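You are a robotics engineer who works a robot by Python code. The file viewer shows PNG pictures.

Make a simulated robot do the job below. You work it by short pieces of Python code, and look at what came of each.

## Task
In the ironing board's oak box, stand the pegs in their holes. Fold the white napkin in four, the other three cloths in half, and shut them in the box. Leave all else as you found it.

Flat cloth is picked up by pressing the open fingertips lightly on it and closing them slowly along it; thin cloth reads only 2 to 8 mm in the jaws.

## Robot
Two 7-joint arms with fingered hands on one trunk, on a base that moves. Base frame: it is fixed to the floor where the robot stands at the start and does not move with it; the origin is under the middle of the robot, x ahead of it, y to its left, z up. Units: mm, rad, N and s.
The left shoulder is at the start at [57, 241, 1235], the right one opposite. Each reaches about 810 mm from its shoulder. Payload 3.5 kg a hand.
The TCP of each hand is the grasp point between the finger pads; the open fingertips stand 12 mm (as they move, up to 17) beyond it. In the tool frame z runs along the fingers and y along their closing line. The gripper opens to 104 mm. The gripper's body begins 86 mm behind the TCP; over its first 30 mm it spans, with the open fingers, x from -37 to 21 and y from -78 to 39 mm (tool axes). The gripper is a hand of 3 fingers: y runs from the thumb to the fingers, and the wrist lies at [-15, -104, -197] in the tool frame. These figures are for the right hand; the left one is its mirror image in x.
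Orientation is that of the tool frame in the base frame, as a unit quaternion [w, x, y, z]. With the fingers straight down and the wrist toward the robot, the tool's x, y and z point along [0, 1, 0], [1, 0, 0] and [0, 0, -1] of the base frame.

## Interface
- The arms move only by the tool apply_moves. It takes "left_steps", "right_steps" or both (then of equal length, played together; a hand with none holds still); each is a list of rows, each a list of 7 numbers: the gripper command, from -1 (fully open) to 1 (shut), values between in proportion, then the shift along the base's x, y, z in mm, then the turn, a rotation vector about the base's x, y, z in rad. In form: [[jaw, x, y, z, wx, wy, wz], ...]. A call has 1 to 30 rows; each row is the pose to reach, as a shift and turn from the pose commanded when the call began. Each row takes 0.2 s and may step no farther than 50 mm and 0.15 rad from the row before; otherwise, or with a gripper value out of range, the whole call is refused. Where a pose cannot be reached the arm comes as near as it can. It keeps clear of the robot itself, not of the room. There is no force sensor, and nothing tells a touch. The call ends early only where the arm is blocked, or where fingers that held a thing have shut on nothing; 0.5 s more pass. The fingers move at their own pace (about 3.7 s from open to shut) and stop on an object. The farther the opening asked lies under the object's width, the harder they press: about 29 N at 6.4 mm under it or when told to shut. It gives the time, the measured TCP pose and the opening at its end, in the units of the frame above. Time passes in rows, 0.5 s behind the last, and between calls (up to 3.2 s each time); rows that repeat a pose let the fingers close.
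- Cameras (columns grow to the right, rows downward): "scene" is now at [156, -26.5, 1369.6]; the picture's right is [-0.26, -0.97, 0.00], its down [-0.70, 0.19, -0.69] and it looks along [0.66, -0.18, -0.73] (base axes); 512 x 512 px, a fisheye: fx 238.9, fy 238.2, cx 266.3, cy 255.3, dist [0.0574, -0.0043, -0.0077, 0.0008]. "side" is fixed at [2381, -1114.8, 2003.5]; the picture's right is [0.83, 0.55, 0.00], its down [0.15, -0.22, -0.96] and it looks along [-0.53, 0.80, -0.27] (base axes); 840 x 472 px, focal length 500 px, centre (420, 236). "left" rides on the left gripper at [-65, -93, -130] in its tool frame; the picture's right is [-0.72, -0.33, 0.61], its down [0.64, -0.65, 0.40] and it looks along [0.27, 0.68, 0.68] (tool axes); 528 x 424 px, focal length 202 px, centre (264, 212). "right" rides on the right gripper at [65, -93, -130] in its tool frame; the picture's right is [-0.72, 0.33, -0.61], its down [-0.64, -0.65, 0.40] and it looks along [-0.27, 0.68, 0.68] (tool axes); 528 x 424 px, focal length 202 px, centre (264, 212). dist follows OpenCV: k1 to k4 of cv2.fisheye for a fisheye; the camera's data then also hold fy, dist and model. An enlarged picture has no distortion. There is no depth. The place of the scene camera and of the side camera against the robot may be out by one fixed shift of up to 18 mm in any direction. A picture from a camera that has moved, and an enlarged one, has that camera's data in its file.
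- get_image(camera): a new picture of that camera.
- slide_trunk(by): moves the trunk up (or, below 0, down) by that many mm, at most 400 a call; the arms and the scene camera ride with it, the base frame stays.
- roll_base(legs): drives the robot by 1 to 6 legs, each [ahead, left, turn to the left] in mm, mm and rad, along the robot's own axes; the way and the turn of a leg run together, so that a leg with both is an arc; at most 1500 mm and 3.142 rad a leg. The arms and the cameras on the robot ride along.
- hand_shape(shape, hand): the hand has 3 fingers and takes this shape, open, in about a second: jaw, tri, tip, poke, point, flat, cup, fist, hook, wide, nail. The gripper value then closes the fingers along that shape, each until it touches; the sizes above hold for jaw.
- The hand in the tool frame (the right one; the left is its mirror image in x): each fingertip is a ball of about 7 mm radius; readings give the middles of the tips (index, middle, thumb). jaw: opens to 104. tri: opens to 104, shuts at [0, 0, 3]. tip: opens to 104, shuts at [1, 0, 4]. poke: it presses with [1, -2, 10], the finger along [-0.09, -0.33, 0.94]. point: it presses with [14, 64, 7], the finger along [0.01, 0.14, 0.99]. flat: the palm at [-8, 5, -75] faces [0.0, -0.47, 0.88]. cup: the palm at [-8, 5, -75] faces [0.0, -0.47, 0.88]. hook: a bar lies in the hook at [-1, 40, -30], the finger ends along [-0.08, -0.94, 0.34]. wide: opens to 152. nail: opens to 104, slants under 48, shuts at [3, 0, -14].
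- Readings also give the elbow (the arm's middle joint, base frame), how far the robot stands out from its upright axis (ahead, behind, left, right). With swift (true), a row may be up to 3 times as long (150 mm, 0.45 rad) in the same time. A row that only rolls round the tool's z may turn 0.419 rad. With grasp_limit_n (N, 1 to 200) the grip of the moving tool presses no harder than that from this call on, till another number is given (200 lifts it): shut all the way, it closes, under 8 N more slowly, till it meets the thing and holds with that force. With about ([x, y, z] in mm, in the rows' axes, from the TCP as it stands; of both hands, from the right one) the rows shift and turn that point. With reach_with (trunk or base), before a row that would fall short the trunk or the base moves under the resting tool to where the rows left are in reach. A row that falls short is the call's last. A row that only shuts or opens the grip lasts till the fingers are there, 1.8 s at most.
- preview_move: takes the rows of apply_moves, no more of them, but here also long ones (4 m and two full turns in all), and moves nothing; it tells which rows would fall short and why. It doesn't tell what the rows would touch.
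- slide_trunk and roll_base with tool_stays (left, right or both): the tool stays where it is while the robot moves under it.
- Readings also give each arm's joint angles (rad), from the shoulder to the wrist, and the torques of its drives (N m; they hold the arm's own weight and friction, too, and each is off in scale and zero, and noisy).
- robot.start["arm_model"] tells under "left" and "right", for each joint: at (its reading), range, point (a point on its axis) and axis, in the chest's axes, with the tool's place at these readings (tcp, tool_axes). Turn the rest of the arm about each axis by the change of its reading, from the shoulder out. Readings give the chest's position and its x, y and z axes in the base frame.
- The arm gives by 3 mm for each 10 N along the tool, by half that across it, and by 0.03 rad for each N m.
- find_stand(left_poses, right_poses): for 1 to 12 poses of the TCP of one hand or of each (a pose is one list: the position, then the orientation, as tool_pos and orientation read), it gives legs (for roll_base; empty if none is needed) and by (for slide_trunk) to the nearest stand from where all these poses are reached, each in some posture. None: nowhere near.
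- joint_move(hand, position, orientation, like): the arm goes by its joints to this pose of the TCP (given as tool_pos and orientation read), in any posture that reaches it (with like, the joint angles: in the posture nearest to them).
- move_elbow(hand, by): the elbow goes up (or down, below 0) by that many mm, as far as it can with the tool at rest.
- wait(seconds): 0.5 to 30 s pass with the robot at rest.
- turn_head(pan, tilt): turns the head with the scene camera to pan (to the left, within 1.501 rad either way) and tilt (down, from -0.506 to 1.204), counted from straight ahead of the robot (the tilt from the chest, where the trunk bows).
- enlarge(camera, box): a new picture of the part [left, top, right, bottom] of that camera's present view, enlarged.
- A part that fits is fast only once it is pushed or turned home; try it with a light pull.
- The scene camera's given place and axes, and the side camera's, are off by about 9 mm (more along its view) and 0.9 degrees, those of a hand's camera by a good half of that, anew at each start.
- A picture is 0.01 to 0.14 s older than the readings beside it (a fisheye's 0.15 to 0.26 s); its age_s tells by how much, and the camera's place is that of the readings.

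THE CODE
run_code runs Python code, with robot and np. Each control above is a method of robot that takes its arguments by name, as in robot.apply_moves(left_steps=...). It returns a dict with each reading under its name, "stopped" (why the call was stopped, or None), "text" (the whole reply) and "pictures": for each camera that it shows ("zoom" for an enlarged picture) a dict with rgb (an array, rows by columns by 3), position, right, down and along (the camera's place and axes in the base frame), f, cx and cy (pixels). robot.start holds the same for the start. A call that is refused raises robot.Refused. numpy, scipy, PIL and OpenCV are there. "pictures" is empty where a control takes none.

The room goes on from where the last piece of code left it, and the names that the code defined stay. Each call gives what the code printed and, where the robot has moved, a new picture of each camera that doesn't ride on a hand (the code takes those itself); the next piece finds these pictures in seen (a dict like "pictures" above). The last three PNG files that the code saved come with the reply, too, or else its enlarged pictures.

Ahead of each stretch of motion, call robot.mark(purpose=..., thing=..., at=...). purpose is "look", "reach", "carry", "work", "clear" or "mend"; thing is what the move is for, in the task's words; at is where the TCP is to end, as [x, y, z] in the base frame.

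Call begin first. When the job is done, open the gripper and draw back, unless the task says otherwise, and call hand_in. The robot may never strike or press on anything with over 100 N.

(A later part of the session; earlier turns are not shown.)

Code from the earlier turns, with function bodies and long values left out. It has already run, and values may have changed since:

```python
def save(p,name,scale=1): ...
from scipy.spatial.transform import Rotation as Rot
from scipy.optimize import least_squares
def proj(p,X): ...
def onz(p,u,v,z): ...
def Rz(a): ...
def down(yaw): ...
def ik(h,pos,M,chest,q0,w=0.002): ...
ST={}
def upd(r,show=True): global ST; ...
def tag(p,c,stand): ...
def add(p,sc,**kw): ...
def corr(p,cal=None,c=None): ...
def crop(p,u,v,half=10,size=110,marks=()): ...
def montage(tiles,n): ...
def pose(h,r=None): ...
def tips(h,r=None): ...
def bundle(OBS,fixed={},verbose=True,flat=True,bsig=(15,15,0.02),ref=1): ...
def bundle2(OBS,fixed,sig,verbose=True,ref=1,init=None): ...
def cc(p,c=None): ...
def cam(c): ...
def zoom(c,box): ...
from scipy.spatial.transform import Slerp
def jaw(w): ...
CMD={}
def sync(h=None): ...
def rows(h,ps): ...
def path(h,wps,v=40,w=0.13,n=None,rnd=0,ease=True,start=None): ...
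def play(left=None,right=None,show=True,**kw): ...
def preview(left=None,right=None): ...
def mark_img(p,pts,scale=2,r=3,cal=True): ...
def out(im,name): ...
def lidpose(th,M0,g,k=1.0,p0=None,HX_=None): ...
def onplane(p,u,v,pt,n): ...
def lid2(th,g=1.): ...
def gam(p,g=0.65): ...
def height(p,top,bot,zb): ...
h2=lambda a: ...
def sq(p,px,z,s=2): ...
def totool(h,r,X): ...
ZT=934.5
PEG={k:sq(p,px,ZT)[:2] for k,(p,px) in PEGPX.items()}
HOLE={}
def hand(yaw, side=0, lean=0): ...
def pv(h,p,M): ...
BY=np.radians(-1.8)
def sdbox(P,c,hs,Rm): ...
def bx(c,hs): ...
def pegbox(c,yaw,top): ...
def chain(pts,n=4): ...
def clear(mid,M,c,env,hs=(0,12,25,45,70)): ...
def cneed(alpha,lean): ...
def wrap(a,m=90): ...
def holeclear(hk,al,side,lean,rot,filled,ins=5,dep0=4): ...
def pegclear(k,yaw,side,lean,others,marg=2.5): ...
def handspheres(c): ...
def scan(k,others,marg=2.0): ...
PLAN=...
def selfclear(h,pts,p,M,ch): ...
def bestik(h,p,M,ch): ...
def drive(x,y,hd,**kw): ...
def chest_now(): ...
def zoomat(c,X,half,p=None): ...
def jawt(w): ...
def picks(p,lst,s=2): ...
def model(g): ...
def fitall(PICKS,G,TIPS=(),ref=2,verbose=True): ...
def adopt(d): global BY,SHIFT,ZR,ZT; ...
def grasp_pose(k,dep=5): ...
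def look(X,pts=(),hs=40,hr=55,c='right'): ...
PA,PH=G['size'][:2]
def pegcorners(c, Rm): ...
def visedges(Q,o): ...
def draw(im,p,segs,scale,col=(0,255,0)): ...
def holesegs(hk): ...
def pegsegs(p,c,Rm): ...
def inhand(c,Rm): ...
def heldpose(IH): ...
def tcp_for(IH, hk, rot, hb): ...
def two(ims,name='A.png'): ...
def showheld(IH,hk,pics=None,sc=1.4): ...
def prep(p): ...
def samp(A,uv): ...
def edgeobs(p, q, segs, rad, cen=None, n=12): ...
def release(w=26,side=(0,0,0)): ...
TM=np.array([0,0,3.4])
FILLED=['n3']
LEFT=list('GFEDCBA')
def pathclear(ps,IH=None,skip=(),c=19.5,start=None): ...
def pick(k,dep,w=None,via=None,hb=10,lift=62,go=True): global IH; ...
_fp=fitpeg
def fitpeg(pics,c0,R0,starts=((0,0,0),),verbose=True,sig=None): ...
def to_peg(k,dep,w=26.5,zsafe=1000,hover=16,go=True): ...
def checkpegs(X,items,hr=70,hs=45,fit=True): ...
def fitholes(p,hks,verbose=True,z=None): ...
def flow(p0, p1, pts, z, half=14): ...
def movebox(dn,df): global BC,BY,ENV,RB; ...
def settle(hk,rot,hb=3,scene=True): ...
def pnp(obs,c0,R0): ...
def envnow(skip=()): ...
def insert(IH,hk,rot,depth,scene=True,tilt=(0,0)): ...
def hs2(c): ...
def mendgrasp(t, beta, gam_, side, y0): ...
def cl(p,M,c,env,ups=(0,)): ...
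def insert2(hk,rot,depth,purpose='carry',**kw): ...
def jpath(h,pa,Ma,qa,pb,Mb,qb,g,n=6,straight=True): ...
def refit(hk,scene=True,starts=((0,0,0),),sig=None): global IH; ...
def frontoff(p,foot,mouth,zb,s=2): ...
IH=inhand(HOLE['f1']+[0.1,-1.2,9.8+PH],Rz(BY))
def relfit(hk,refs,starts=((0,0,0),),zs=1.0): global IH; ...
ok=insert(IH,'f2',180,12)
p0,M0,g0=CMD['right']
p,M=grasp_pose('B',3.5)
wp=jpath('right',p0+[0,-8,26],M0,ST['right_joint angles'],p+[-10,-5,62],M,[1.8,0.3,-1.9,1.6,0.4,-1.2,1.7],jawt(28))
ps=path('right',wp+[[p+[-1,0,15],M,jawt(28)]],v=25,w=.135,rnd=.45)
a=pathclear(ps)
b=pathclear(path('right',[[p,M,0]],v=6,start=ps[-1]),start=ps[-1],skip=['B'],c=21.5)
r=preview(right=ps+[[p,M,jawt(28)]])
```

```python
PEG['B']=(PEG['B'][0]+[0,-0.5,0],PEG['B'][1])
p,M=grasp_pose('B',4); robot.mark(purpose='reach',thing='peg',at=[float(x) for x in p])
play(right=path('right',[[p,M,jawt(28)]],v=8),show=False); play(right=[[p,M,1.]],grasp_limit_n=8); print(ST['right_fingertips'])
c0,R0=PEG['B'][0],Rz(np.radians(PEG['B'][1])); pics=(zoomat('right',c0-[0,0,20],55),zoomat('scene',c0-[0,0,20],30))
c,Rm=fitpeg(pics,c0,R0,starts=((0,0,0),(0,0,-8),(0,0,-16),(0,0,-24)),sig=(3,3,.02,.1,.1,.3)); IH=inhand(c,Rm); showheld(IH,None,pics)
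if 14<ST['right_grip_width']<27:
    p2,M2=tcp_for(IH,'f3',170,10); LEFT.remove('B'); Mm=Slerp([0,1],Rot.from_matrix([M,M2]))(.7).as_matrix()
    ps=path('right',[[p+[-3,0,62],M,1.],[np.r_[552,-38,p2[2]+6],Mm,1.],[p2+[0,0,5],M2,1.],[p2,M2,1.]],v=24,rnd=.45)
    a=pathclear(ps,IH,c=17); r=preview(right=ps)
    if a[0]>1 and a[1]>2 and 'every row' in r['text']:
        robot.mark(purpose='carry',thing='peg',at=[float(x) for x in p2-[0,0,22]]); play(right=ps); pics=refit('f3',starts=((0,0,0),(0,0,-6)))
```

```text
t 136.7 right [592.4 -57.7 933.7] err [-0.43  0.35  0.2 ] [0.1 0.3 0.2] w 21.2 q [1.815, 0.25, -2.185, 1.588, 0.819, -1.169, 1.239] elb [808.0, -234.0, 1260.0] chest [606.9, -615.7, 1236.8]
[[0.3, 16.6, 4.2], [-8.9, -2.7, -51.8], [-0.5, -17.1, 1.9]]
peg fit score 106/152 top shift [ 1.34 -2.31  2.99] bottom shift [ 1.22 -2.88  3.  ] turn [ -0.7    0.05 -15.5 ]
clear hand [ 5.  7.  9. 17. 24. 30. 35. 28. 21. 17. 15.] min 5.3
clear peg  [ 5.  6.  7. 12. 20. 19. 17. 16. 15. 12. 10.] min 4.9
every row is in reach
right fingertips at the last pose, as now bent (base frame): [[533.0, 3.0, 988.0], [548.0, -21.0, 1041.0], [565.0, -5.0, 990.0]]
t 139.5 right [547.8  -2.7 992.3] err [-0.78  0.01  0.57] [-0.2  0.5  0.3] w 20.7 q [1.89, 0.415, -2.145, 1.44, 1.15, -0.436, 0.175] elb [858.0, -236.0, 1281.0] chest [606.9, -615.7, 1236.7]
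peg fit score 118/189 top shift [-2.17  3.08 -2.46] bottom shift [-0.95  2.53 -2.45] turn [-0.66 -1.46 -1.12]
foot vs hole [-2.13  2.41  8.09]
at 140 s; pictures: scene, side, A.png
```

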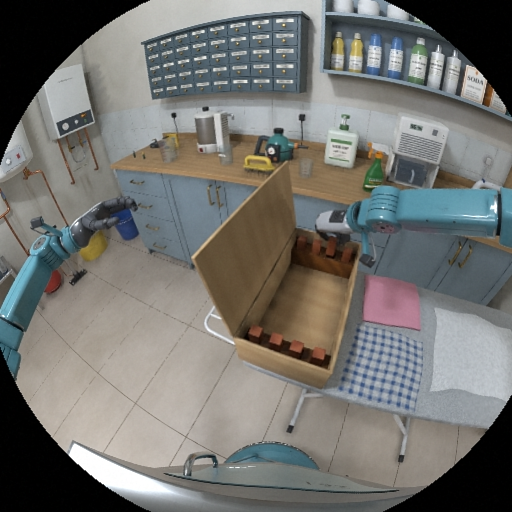

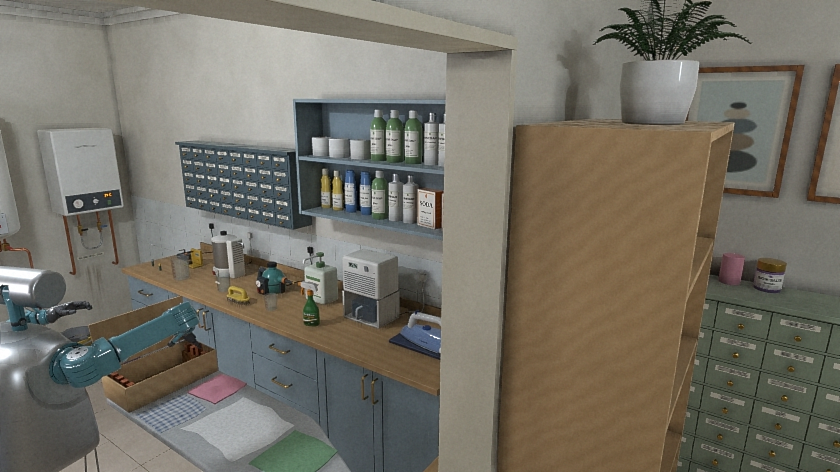

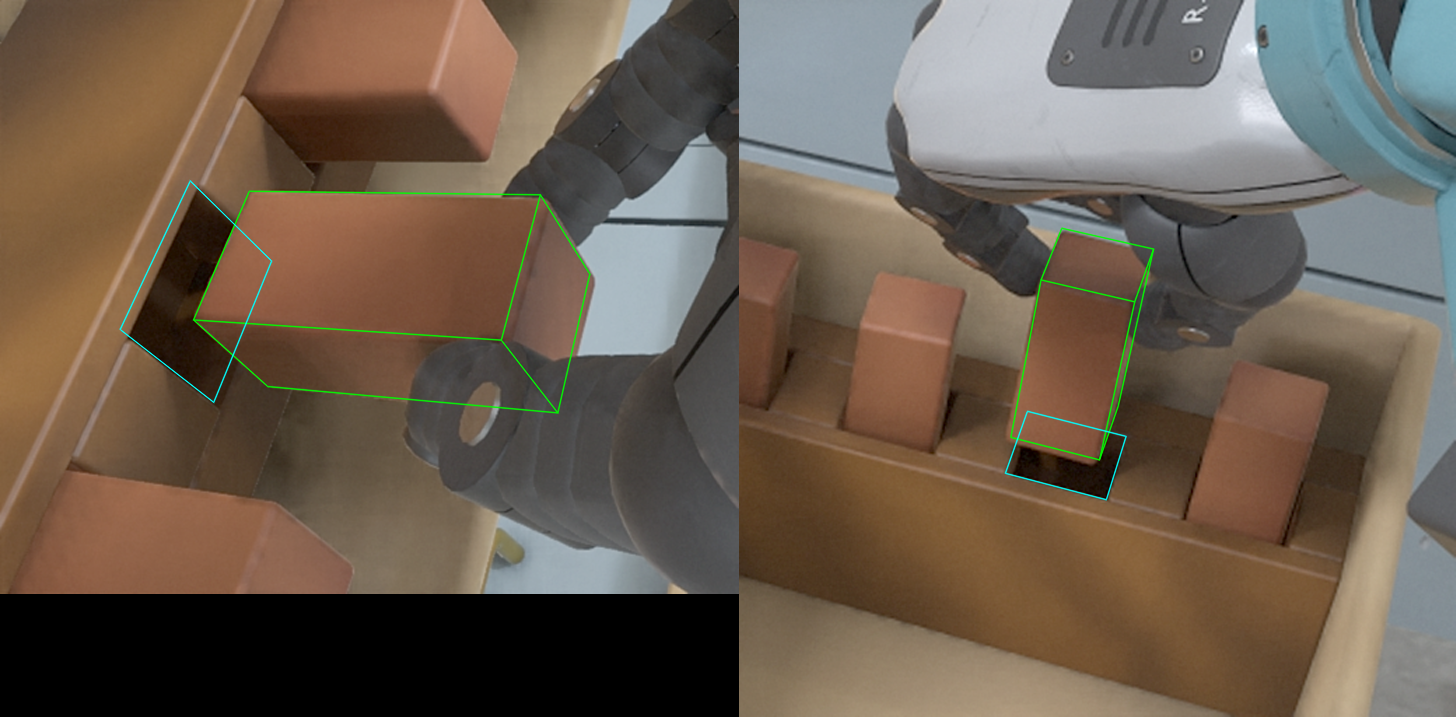

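```python
pics=relfit('f3',['f3'],zs=0.3)
za=zoomat('right',HOLE['f3']+[0,-3,8],35); zb=zoomat('scene',HOLE['f3']+[0,-5,10],16)
two([mark_img(gam(za,.5),[],1.5),mark_img(gam(zb,.5),[],1.5)],'B.png')
```

```text
holes ['f3'] right shift [0.14 1.57] inliers 36 / 36
holes ['f3'] scene shift [ 0.25 -0.11] inliers 33 / 33
peg fit score 145/192 top shift [-0.13 -1.46  0.  ] bottom shift [-0.17 -1.12 -0.  ] turn [ 0.41  0.04 -0.37]
foot vs hole [-2.3   1.29  8.09]
at 140 s; pictures: A.png, B.png
```

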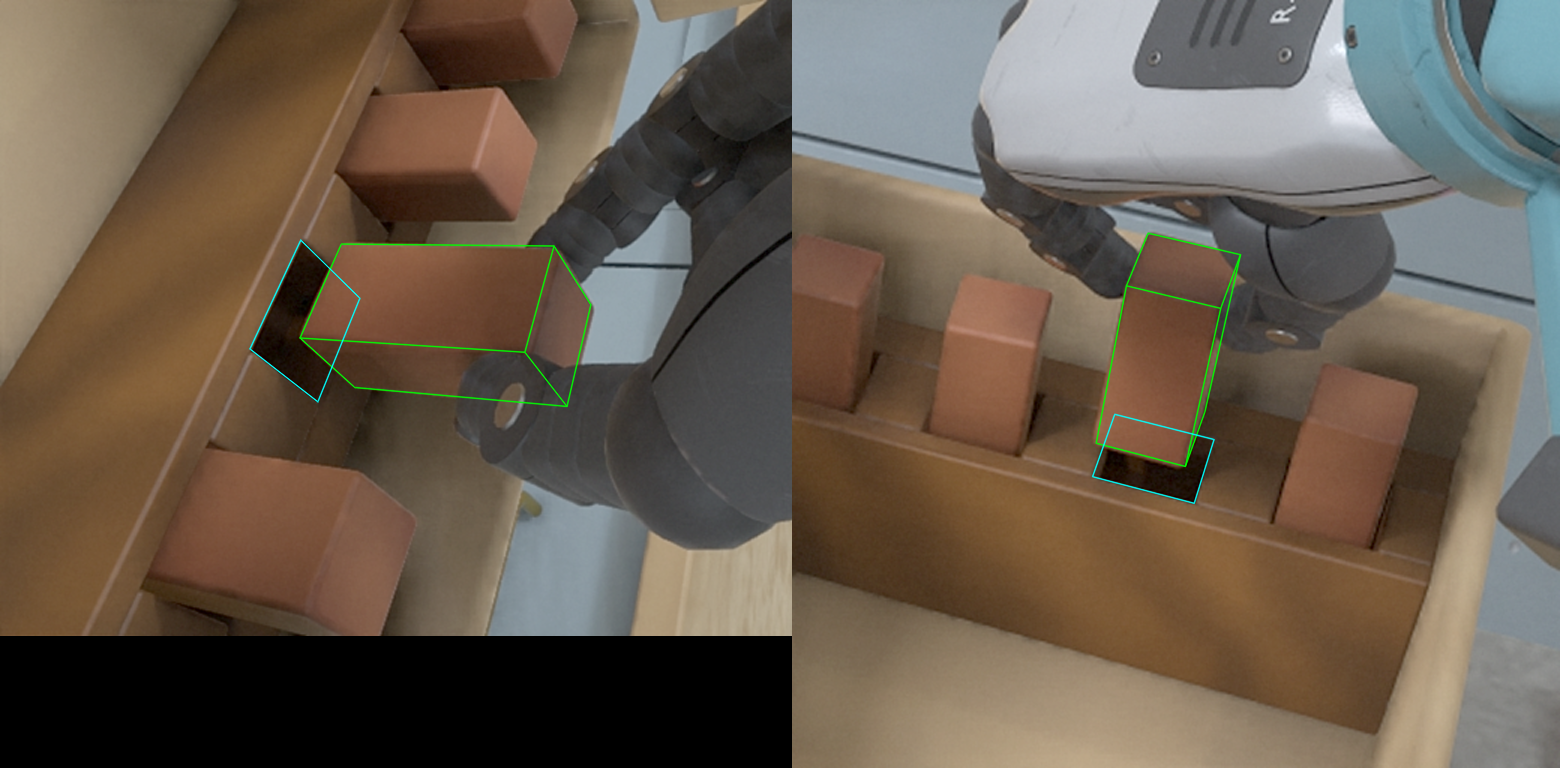

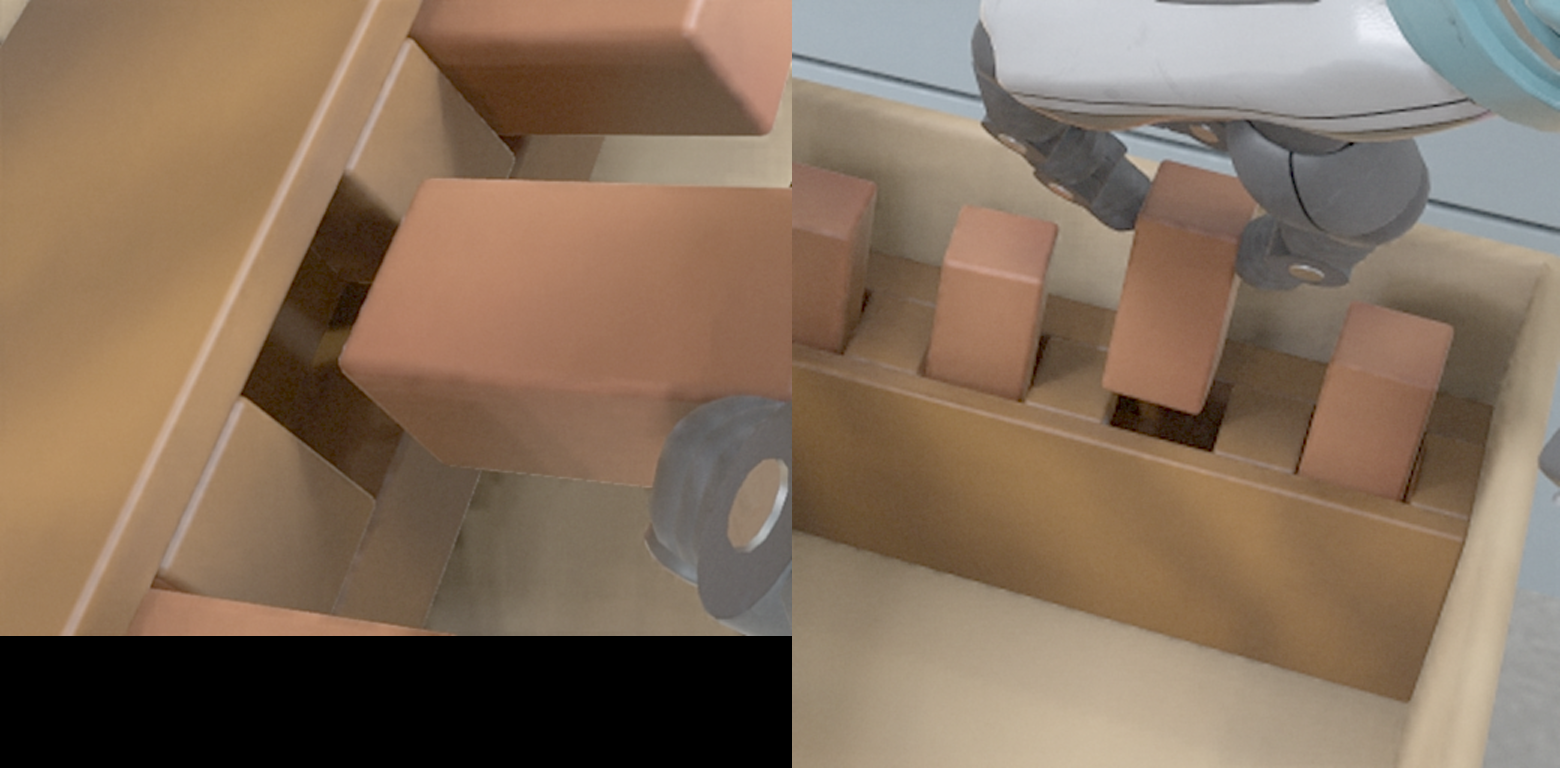

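```python
ok=insert(IH,'f3',170,11.5); print(ok)
if ok:
    release(25); FILLED.append('f3')
    p0,M0,g0=CMD['right']; robot.mark(purpose='clear',thing='peg',at=[660,-130,1060])
    Mt=down(np.radians(150))
    ps=path('right',[[p0+[0,-8,30],M0,g0],[p0+[20,-35,70],M0,g0],[np.array([670,-150,1065.]),Mt,g0]],v=30,rnd=.5); a=pathclear(ps[1:],start=ps[0])
    if a[0]>3: play(right=ps)
    zq=zoomat('scene',[527,-160,940],80); im=mark_img(gam(zq),[],2)
    for k in HOLE: draw(im,zq,pegsegs(zq,HOLE[k]+[0,0,33],Rz(BY)),2)
    out(im,'A.png')
```

```text
t 141.0 right [551.6  -4.  972.7] err [ 0.17  0.37 -0.02] [ 0.1  0.1 -0. ] w 20.9 q [1.834, 0.442, -2.129, 1.445, 1.051, -0.4, 0.209] elb [865.0, -235.0, 1264.0] chest [606.8, -615.7, 1236.6]
peg fit score 109/148 top shift [-0.1   1.75  0.41] bottom shift [-0.02  2.68  0.42] turn [ 1.12 -0.12  2.53]
foot vs hole [  0.58   3.11 -11.1 ]
True
clear hand [25. 47. 57. 60. 64. 69. 73. 80. 84.] min 14.5
t 144.2 right [ 670.  -149.6 1064.9] err [ 0.   0.4 -0.1] [0.1 0.2 0. ] w 27.6 q [2.203, 0.965, -2.131, 2.042, 1.614, -0.707, 0.274] elb [1016.0, -307.0, 1319.0] chest [606.8, -615.8, 1237.4]
at 144 s; pictures: scene, side, A.png
```

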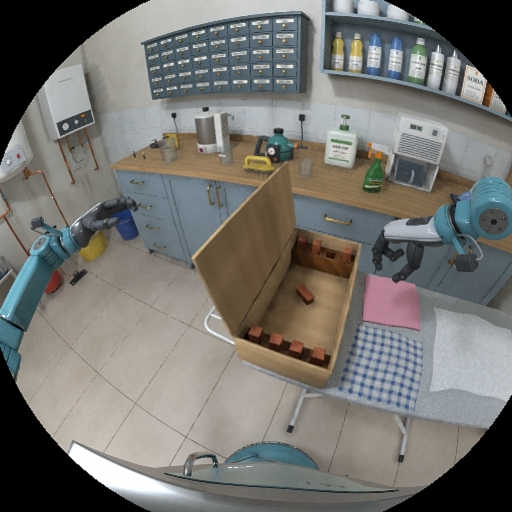

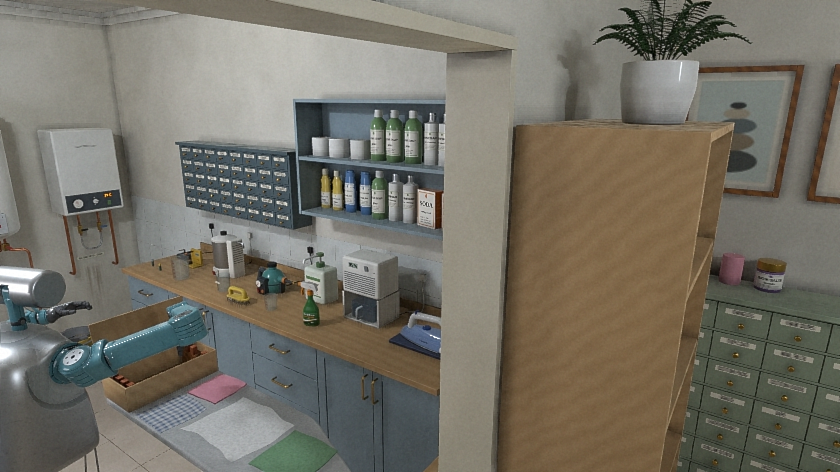

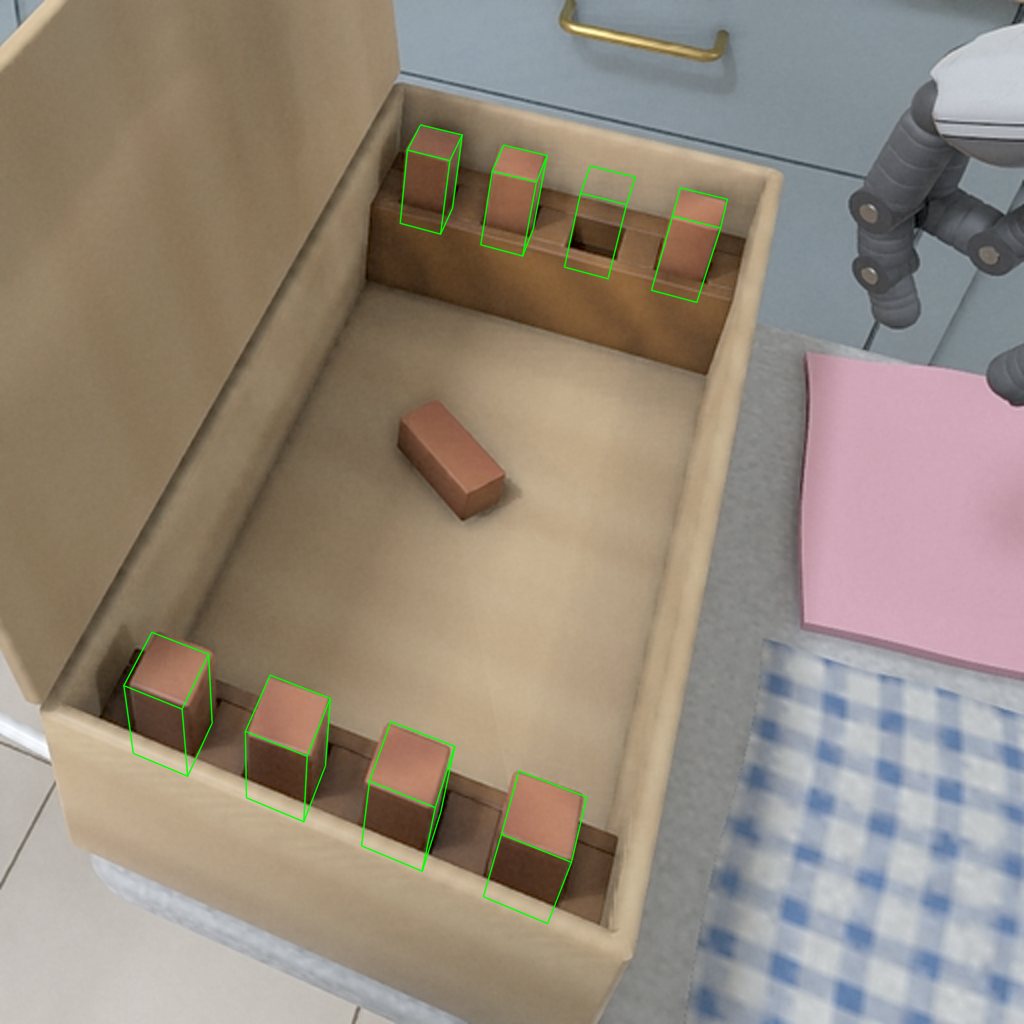

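```python
FILLED.remove('f3'); ZFL=ZT-PH
cL,aL,eL=sq(cc(zq),[(400,418),(437,400),(505,473),(466,494)],ZFL+PA); Q=np.array([onz(cc(zq),u/2,v/2,ZFL+PA) for u,v in[(400,418),(437,400),(505,473),(466,494)]]); ax=(Q[2]+Q[3]-Q[0]-Q[1]); ax/=np.linalg.norm(ax); cL[2]=ZFL+PA/2; print(cL,ax,eL)
def lying(ax): 
    x=np.cross([0,0,1.],ax); return cL+ax*PH/2,np.stack([x,np.cross(ax,x),ax],1)
pics=(zoomat('right',cL,35),zoomat('scene',cL,20)); c,Rm=_fp(pics,*lying(ax),sig=(3,3,.05,.02,.02,.3)); two([draw(mark_img(gam(p),[],1.2),p,pegsegs(p,c,Rm),1.2) for p in pics])
cL=c-Rm[:,2]*PH/2; cL[2]=ZFL+PA/2; ax=Rm[:,2].copy(); ax[2]=0; ax/=np.linalg.norm(ax); ch=chest_now(); q0=np.array(ST['right_joint angles'])
for e in(1,-1):
    c,Rm=lying(e*ax)
    for ys in(1,-1):
        y=Rm[:,0]*ys
        for tl in(30,40,50):
            up=np.cos(np.radians(tl))*np.array([0,0,1.])+np.sin(np.radians(tl))*e*ax; M=np.stack([np.cross(y,-up),y,-up],1); p=c-e*ax*9+[0,0,1]-M@TM
            a=cl(p,M,21,envnow(),(0,15,40)); IH_=(M.T@(c-p),M.T@Rm); p2,M2=tcp_for(IH_,'f3',180,-11); b=cl(p2,M2,21,envnow(),(0,10,25))
            qa,e1,_,_=ik('right',p,M,ch,np.array([1.8,.4,-2,1.7,.6,-.7,1.5])); qb,e2,_,_=ik('right',p2,M2,ch,np.array([1.9,.4,-2.1,1.4,.8,-.4,.6]))
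            print(e,round(np.degrees(np.arctan2(y[1],y[0]))),tl,'clear %.1f %.1f'%(a,b),'ik %.0f %.0f'%(e1,e2),qa,qb,-M2[:,2])
```

```text
[ 515.16 -125.62  897.37] [ 0.78 -0.62  0.  ] [20.63 48.26 21.29 48.51]
peg fit score 144/191 top shift [-0.    2.9  -3.15] bottom shift [-0.56  2.11 -1.12] turn [1.9  1.62 1.15]
1 53 30 clear 11.9 -3.3 ik 0 0 [ 1.33  0.3  -1.74  1.77  0.41 -1.63  2.67] [ 1.64  0.52 -2.05  1.65 -0.03 -0.67  0.61] [-0.03 -0.87  0.5 ]
1 53 40 clear -1.5 -3.5 ik 0 0 [ 1.2   0.37 -1.69  1.83  0.16 -1.6   2.74] [ 1.73  0.51 -2.08  1.6   0.28 -0.52  0.52] [-0.03 -0.77  0.64]
1 53 50 clear -22.3 -3.0 ik 0 0 [ 0.96  0.42 -1.52  1.86 -0.16 -1.53  2.71] [ 1.87  0.44 -2.24  1.51  0.65 -0.32  0.44] [-0.02 -0.64  0.77]
1 -127 30 clear 6.8 -7.5 ik 0 80 [ 1.78  0.36 -2.33  1.33 -0.1   0.63  0.67] [ 1.53  0.13 -2.4   0.2   0.23  1.48  2.26] [0.03 0.87 0.5 ]
1 -127 40 clear -10.1 -6.9 ik 0 68 [ 1.69  0.49 -2.22  1.44 -0.13  0.5   0.49] [ 1.56  0.11 -2.37  0.2   0.13  1.44  2.16] [0.03 0.77 0.64]
1 -127 50 clear -22.3 -1.7 ik 0 55 [ 1.55  0.61 -2.05  1.5  -0.17  0.42  0.29] [ 1.59  0.07 -2.55  0.2   0.24  1.4   2.06] [0.02 0.64 0.77]
-1 -127 30 clear -12.2 -3.3 ik 53 0 [ 1.51 -0.21 -2.26  0.2  -0.47  1.64  1.43] [ 1.64  0.52 -2.05  1.65 -0.03 -0.67  0.61] [-0.03 -0.87  0.5 ]
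-1 -127 40 clear -31.4 -3.5 ik 69 0 [ 1.5  -0.22 -2.21  0.2  -0.53  1.69  1.52] [ 1.73  0.51 -2.08  1.6   0.28 -0.52  0.52] [-0.03 -0.77  0.64]
-1 -127 50 clear -48.5 -3.0 ik 85 0 [ 1.47 -0.21 -1.91  0.2  -0.84  1.76  1.63] [ 1.87  0.44 -2.24  1.51  0.65 -0.32  0.44] [-0.02 -0.64  0.77]
-1 53 30 clear -40.5 -7.5 ik 20 80 [ 1.38 -0.4  -1.57  0.39  0.75 -1.79  1.52] [ 1.53  0.13 -2.4   0.2   0.23  1.48  2.26] [0.03 0.87 0.5 ]
-1 53 40 clear -20.0 -6.9 ik 36 68 [ 1.37 -0.4  -1.57  0.39  0.73 -1.85  1.42] [ 1.56  0.11 -2.37  0.2   0.13  1.44  2.16] [0.03 0.77 0.64]
-1 53 50 clear -19.9 -1.7 ik 52 55 [ 1.36 -0.4  -1.57  0.4   0.69 -1.9   1.33] [ 1.59  0.07 -2.55  0.2   0.24  1.4   2.06] [0.02 0.64 0.77]
at 144 s; pictures: A.png
```

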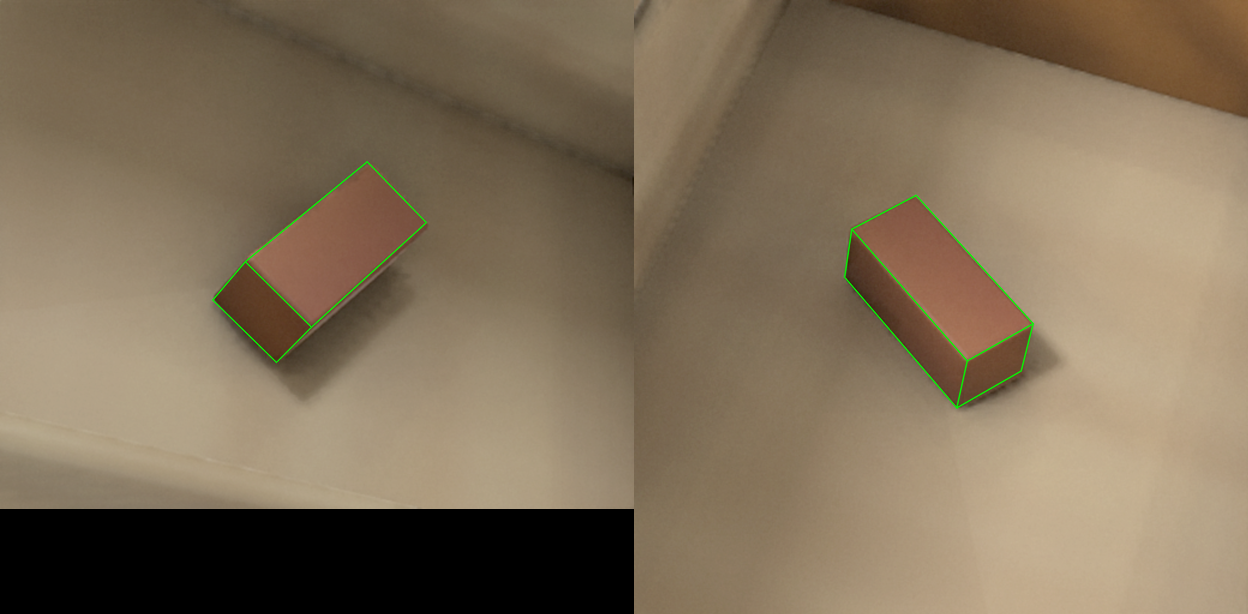

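```python
cL=cL+[0,-1,-1]
c,Rm=lying(ax); y=Rm[:,0]*np.sign(Rm[1,0])
def lygrasp(d,tl,upo):
    up=np.cos(np.radians(tl))*np.array([0,0,1.])+np.sin(np.radians(tl))*ax; M=np.stack([np.cross(y,-up),y,-up],1); return c-ax*d+[0,0,upo]-M@TM,M
for d in(4,6):
    for tl in(33,37):
        for upo in(1,4):
            p,M=lygrasp(d,tl,upo); IH_=(M.T@(c-p),M.T@Rm)
            print(d,tl,upo,round(cl(p,M,21,envnow(),(0,15,40)),1),[round(cl(*tcp_for(IH_,'f3',180,-i),cc_,envnow(),(0,10,25)),1) for i in(8,11) for cc_ in(16.5,20.5)])
p,M=lygrasp(5,35,3.5); p0,M0,g0=CMD['right']
wp=jpath('right',p0,M0,ST['right_joint angles'],p+[5,10,125],M,[1.5,.3,-1.75,1.9,.5,-1.6,2.6],jawt(28))[1:]
ps=path('right',wp+[[p+[0,0,25],M,jawt(28)]],v=25,w=.135,rnd=.6)
a=pathclear(ps); r=preview(right=ps+[[p,M,jawt(28)]])
if a[0]>3 and 'every row' in r['text']:
    robot.mark(purpose='mend',thing='fallen peg',at=[float(x) for x in p]); play(right=ps)
    pics=(zoomat('right',cL,50),zoomat('scene',cL,25)); c_,R_=_fp(pics,c,Rm,sig=(3,3,.05,.02,.02,.3)); two([draw(mark_img(gam(q),list(tips('right')[[0,2]])+list(tips('right')[[0,2]]-[0,0,25]),1.2),q,pegsegs(q,c,Rm),1.2) for q in pics])
```

```text
4 33 1 4.9 [np.float64(3.6), np.float64(1.1), np.float64(2.0), np.float64(-1.2)]
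4 33 4 4.9 [np.float64(4.5), np.float64(1.4), np.float64(3.0), np.float64(-0.2)]
4 37 1 1.2 [np.float64(4.1), np.float64(1.7), np.float64(2.3), np.float64(-0.7)]
4 37 4 1.2 [np.float64(4.9), np.float64(1.8), np.float64(3.2), np.float64(0.0)]
6 33 1 6.5 [np.float64(2.5), np.float64(-0.5), np.float64(1.3), np.float64(-2.3)]
6 33 4 6.5 [np.float64(3.4), np.float64(0.3), np.float64(2.3), np.float64(-0.7)]
6 37 1 2.7 [np.float64(2.8), np.float64(0.0), np.float64(1.4), np.float64(-2.0)]
6 37 4 2.8 [np.float64(3.7), np.float64(0.5), np.float64(2.4), np.float64(-0.6)]
clear hand [81. 75. 69. 65. 62. 60. 59. 59. 60. 61. 63. 65. 68. 71. 72. 65. 50. 35. 23. 11.  8.] min 8.3
every row is in reach
right fingertips at the last pose, as now bent (base frame): [[541.0, -120.0, 899.0], [557.0, -161.0, 936.0], [519.0, -152.0, 901.0]]
t 148.9 right [ 531.6 -137.2  927.5] err [ 0.11 -0.51 -0.16] [ 0.4 -0.2  0.2] w 28.5 q [1.44, 0.333, -1.845, 1.88, 0.429, -1.628, 2.819] elb [831.0, -242.0, 1159.0] chest [606.9, -615.9, 1237.2]
peg fit score 46/69 top shift [-1.84 -0.12 -0.4 ] bottom shift [-2.23 -0.9   3.47] turn [4.44 2.48 0.95]
at 149 s; pictures: scene, side, A.png
```

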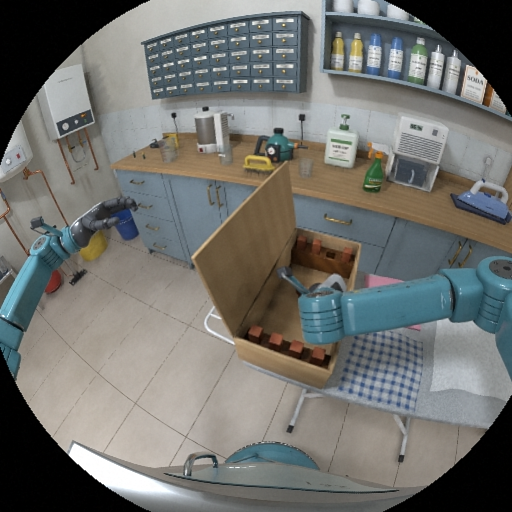

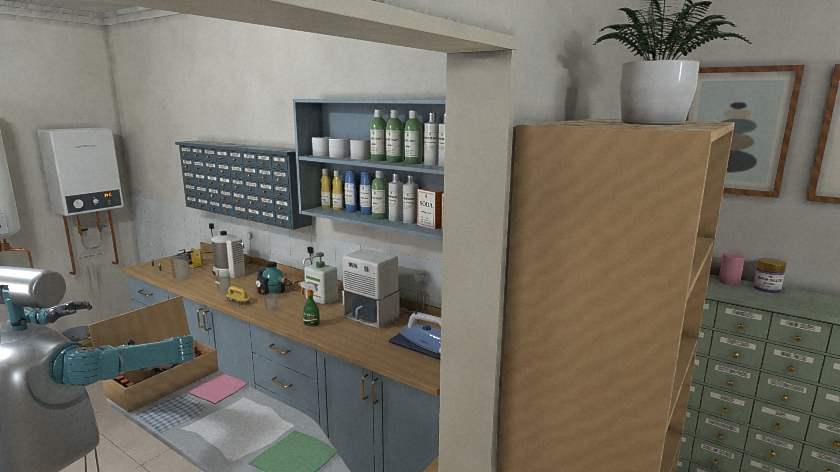

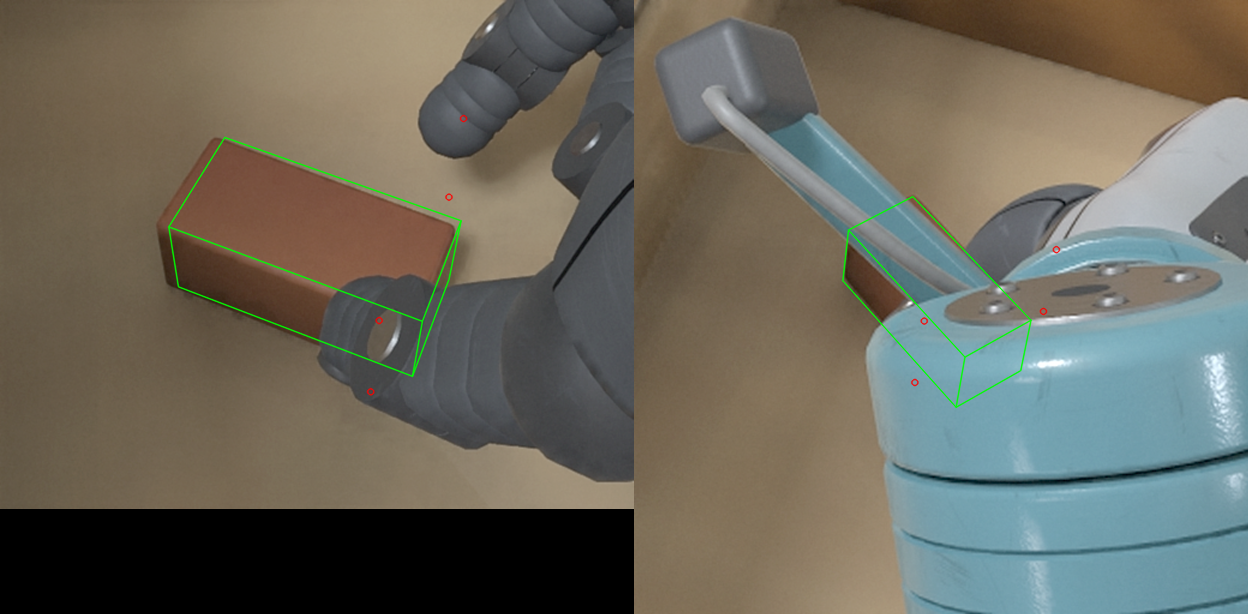

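```python
c=c-1.5*ax-0.5*y; p,M=lygrasp(5,35,3.5)
IH=(M.T@(c-p),M.T@Rm); p2,M2=tcp_for(IH,'f3',180,10)
wp=jpath('right',p+[0,10,75],M,ST['right_joint angles'],p2+[0,-40,14],M2,[1.7,.5,-2.05,1.65,.15,-.6,.55],1.)
ps=path('right',wp+[[p2+[0,0,6],M2,1.],[p2,M2,1.]],v=25,w=.135,rnd=.45,start=[p,M,1.]); a=pathclear(ps,IH,c=17,start=[p,M,1.]); r=preview(right=[[p,M,1.]]+ps[:29]); print(len(ps))
if a[0]>2 and 'every row' in r['text']:
    robot.mark(purpose='mend',thing='fallen peg',at=[float(x) for x in p])
    play(right=path('right',[[p,M,jawt(28)]],v=9),show=False); play(right=[[p,M,1.]],grasp_limit_n=8); print(ST['right_fingertips'])
    if 14<ST['right_grip_width']<24:
        robot.mark(purpose='mend',thing='fallen peg',at=[float(x) for x in p2-[0,0,20]]); play(right=ps)
        pics=refit('f3',starts=((0,0,0),(8,0,0),(-8,0,0),(0,0,6),(0,0,-6)),sig=(3,3,2,.2,.2,.3))
```

```text
clear hand [ 9. 12. 25. 36. 41. 45. 50. 55. 60. 62. 60. 57. 55. 52. 50. 48. 46. 44. 43. 39. 34. 32. 33. 31. 21. 17.] min 8.9
clear peg  [48. 47. 47. 47. 47. 47. 47. 49. 51. 52. 53. 55. 57. 58. 55. 51. 47. 43. 39. 35. 32. 28. 25. 20. 14. 10.] min 9.8
every row is in reach
right fingertips at the last pose, as now bent (base frame): [[532.0, -4.0, 990.0], [554.0, -41.0, 1027.0], [574.0, -6.0, 991.0]]
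26
t 151.4 right [ 530.  -136.1  902.7] err [0.01 0.08 0.04] [ 0.4 -0.2  0.2] w 18.6 q [1.278, 0.342, -1.737, 1.822, 0.291, -1.63, 2.721] elb [837.0, -256.0, 1117.0] chest [606.9, -615.9, 1237.4]
[[0.7, 16.0, 3.7], [-8.1, -3.1, -51.8], [0.0, -16.2, 3.1]]
t 157.1 right [551.9  -8.2 992.5] err [-0.01 -0.27 -0.02] [-0.3  0.   0. ] w 18.4 q [1.866, 0.468, -2.238, 1.684, 0.12, -0.581, 0.763] elb [875.0, -237.0, 1270.0] chest [606.9, -615.8, 1237.0]
peg fit score 78/115 top shift [ 3.47 -3.92  1.96] bottom shift [ 2.16 -4.52  1.99] turn [-0.69  1.6   1.81]
foot vs hole [ 2.11 -5.05 11.94]
at 157 s; pictures: scene, side, A.png
```

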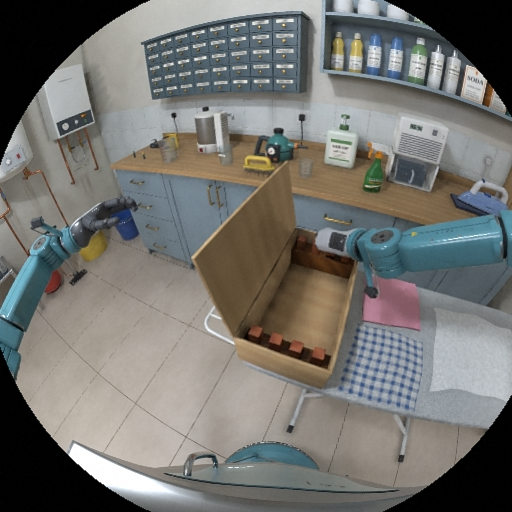

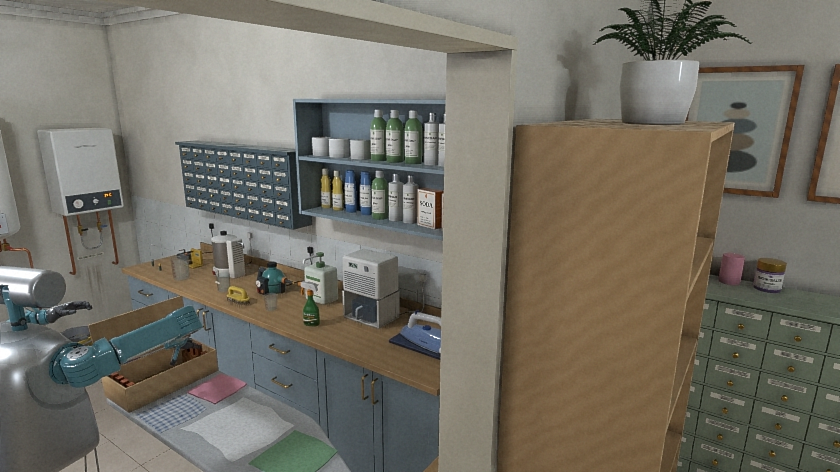

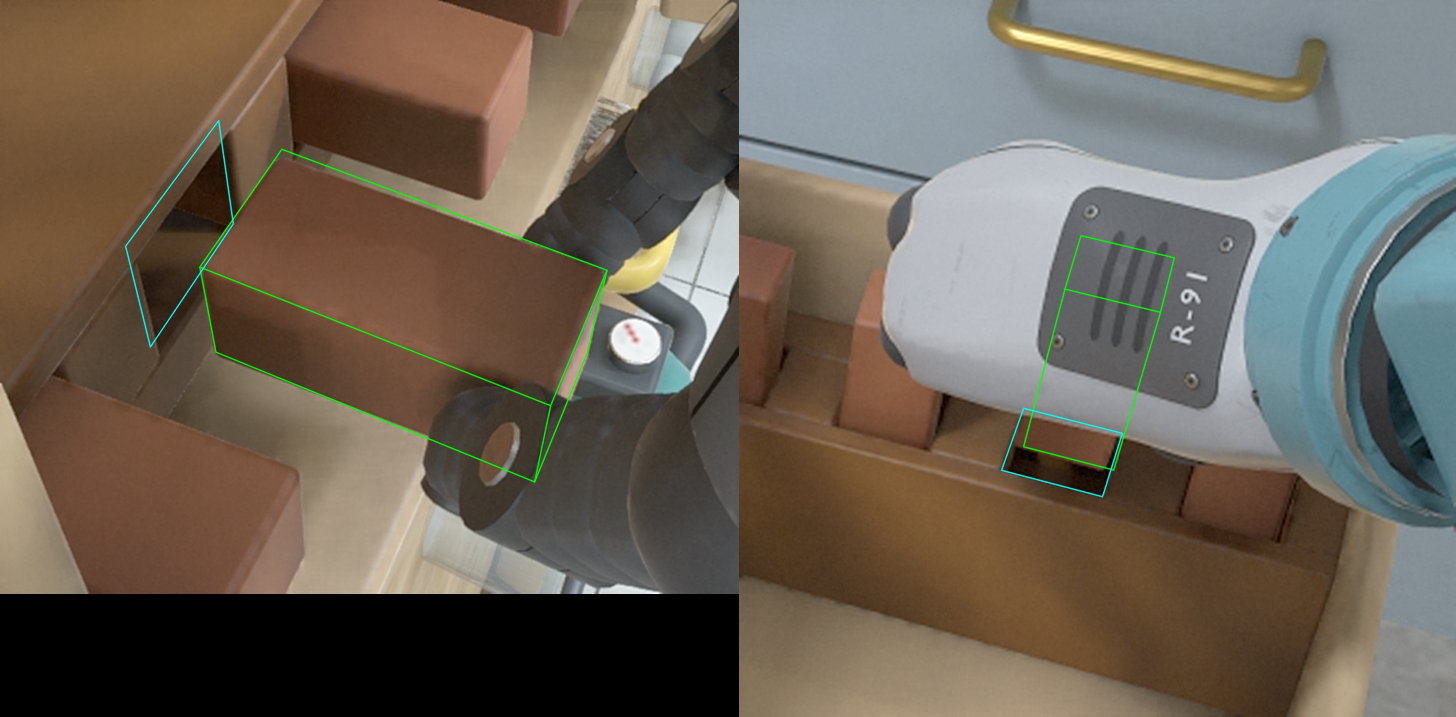

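```python
za=zoomat('right',HOLE['f3']+[0,-3,24],44); zb=zoomat('scene',HOLE['f3']+[0,-5,10],14); zc=zoomat('side',HOLE['f3']+[0,0,30],16)
save(gam(za,.45),'A.png',2); save(gam(zb,.5),'B.png',2); save(gam(zc,.55),'C.png',1.2)
```

```text
at 157 s; pictures: A.png, B.png, C.png
```

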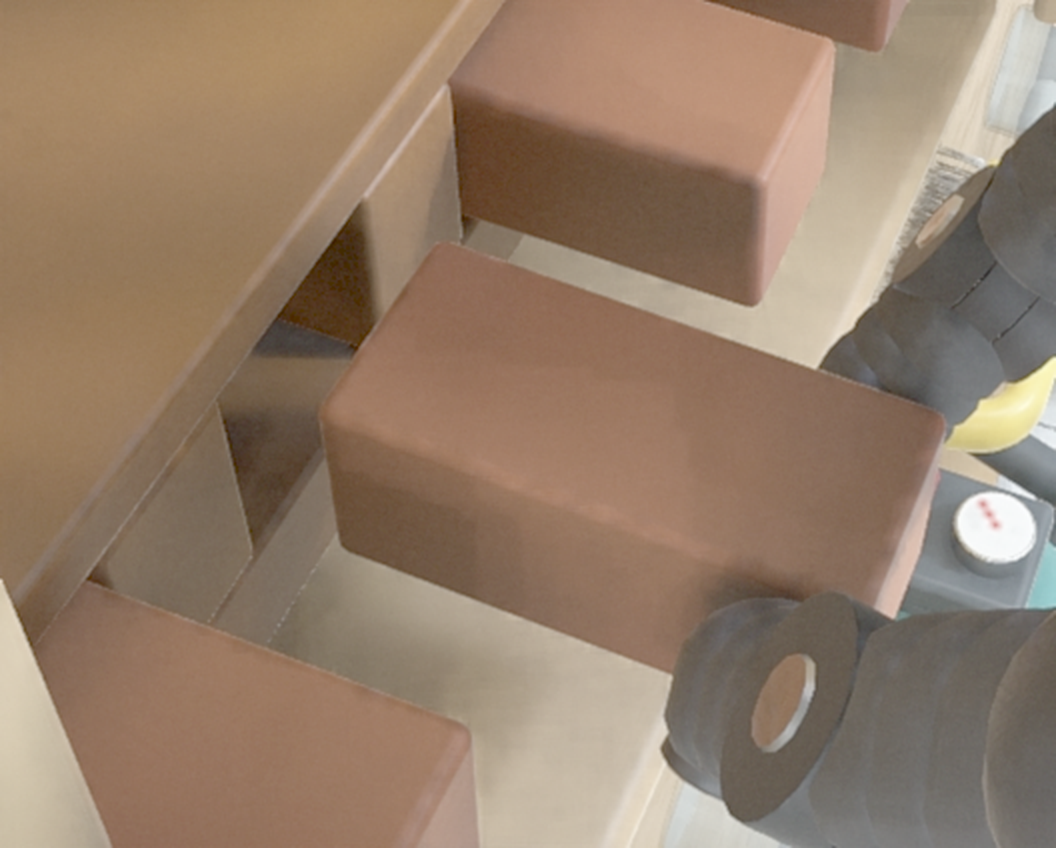

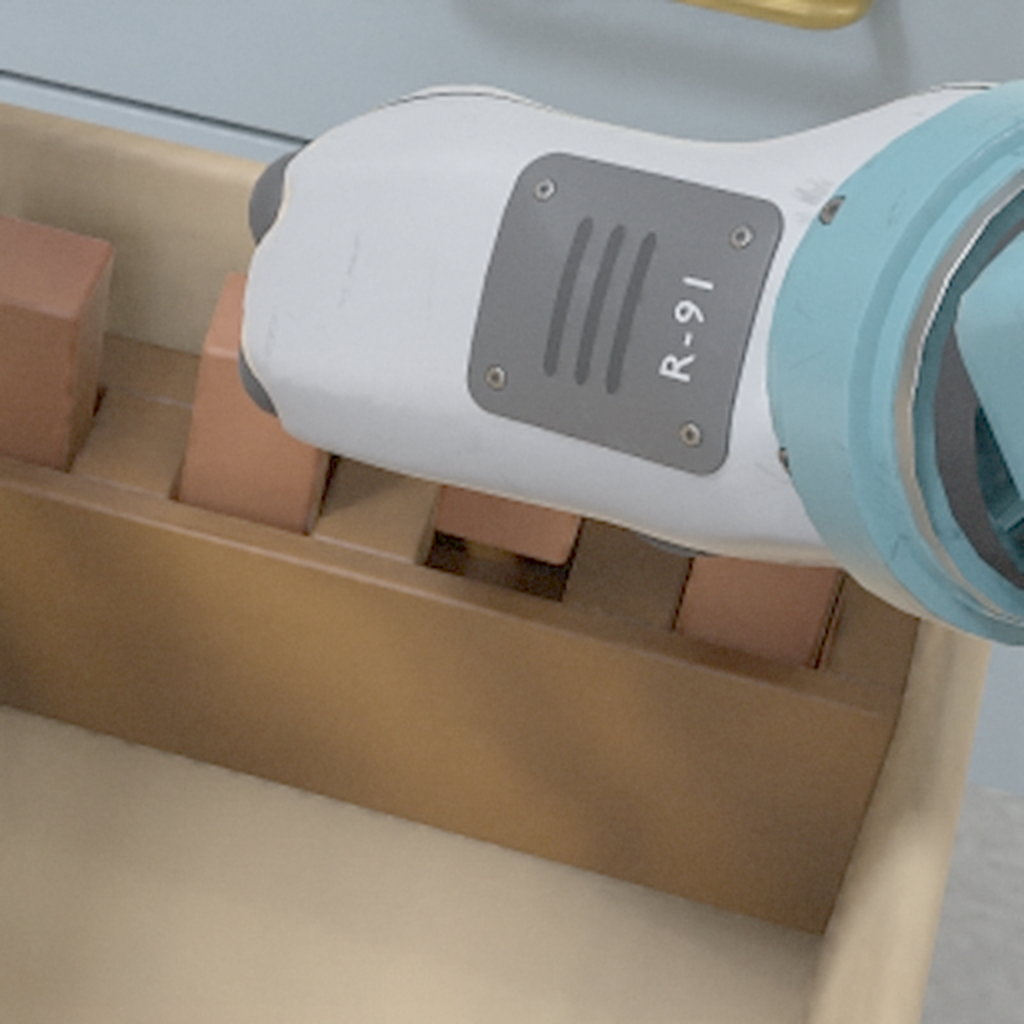

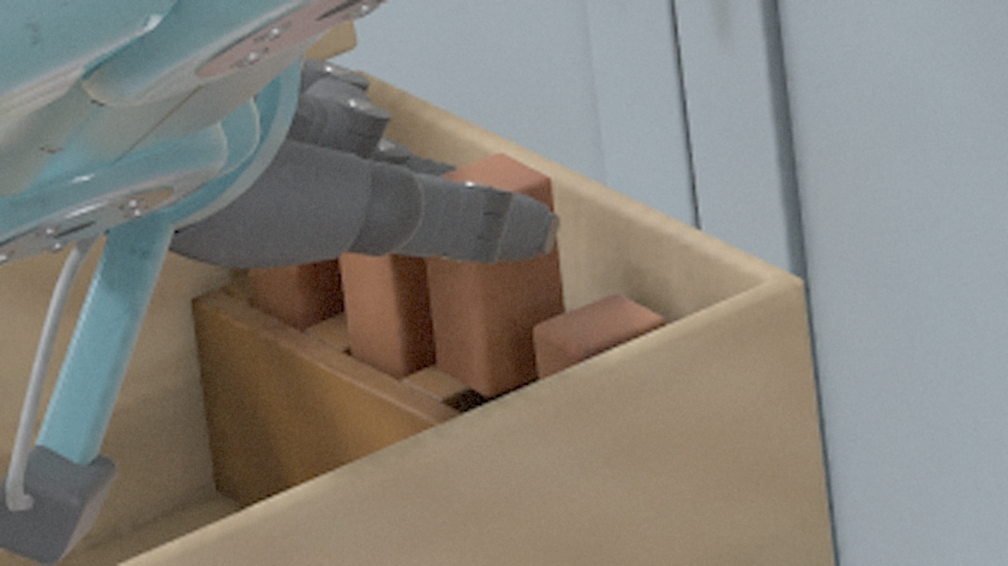

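```python
def hc(hk,i): return holesegs(hk)[i][0]   # 0:(+,+) 1:(-,+) 2:(-,-) 3:(+,-)
V=[(za,2,[(hc('f3',2),(361,201)),(hc('f3',3),(217,402)),(hc('f3',0),(252,556))],[(6,(437,238)),(7,(317,410)),(4,(340,547)),(2,(948,416))],1),
   (zb,2,[(hc('f3',2),(416,564)),(hc('f3',3),(561,603))],[(6,(433,531)),(7,(560,568))],1),
   (zc,1.2,[(hc('f3',2),(441,402)),(hc('f2',3),(403,381))],[(7,(488,400)),(6,(436,367)),(1,(502,151)),(0,(551,177))],2)]
def P_(x): return HOLE['f3']+[0,0,PH+10]+x[:3],Rot.from_rotvec(x[3:6]).as_matrix()@Rz(BY)
def res(x):
    Q=pegcorners(*P_(x)); o=[]
    for i,(p,s,H,Pk,sg) in enumerate(V):
        q=cc(p); off=x[6+2*i:8+2*i]
        o+=[(proj(q,X)[0]+off-np.array(uv)/s)/sg for X,uv in H]+[(proj(q,Q[j])[0]+off-np.array(uv)/s)/sg for j,uv in Pk]
    return np.concatenate(o)
s=least_squares(res,np.zeros(12),x_scale=[1,1,1,.02,.02,.02]+[3]*6); c,Rm=P_(s.x); print(s.fun.round(1)); print('foot',c-Rm[:,2]*PH-HOLE['f3'],'top',c-HOLE['f3'],np.degrees(s.x[3:6]),s.x[6:])
```

```text
[-0.6  1.3 -1.1 -1.3  0.7  0.2  3.  -1.3  0.7  0.5 -0.1  1.2 -2.7 -0.7 -1.1 -0.  -0.3 -0.4  0.   0.7  1.4 -0.3  1.  -1.  -0.6 -1.1 -0.7 -1.8 -0.2  0.8 -0.2  1.7  0.7
  1.5]
foot [ 0.49 -3.75  9.39] top [ 1.17 -2.75 57.15] [-1.2   0.81 -0.01] [ 7.03 10.22 -0.43 -0.03  1.44 -1.12]
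at 157 s; pictures: none, as the robot has not moved
```

```python
IH=inhand(c,Rm)
p1,M1=tcp_for(IH,'f3',180,3); p2,_=tcp_for(IH,'f3',180,-9.5)
robot.mark(purpose='mend',thing='fallen peg',at=[float(x) for x in p2])
play(right=[[p1+[0,-.5,3],M1,1.]]+[[p1+(p2-p1)*t,M1,1.] for t in(0,.3,.6,.85,1)])
pa=zoomat('right',HOLE['f3']+[0,-3,24],50); c0,R0=heldpose(IH)
pz=dict(pa); pz['position']=np.array(pa['position'])+(c-c_fit if False else 0)
c1,R1=_fp([za],*[(c,Rm)][0],sig=(3,3,.03,.1,.1,.3)); c2,R2=_fp([pa],c0,R0,sig=(3,3,.03,.1,.1,.3)); sl=(c2-c0)-(c1-c); print('slip',sl)
if np.linalg.norm(sl)<1.8 and pose('right')[0][2]-p2[2]<1:
    release(26); print(ST['right_fingertips'],ST['right_grip_width'])
two([mark_img(gam(pa,.5),[],1.2),mark_img(gam(zoomat('right',HOLE['f3']+[0,-3,24],50),.5),[],1.2)])
```

```text
t 158.6 right [550.8  -5.2 973.5] err [ 0.03  0.2  -0.02] [-0.2  0.1  0.5] w 18.6 q [1.803, 0.457, -2.224, 1.641, 0.063, -0.583, 0.761] elb [871.0, -235.0, 1254.0] chest [606.9, -615.8, 1237.0]
peg fit score 60/79 top shift [0.54 0.99 2.04] bottom shift [ 1.48 -0.23  2.07] turn [-1.44 -1.06  2.2 ]
peg fit score 36/45 top shift [-0.97  3.49  2.22] bottom shift [0.89 2.33 2.27] turn [-1.42 -2.21  1.18]
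slip [-1.5   2.51  0.18]
at 159 s; pictures: scene, side, A.png
```

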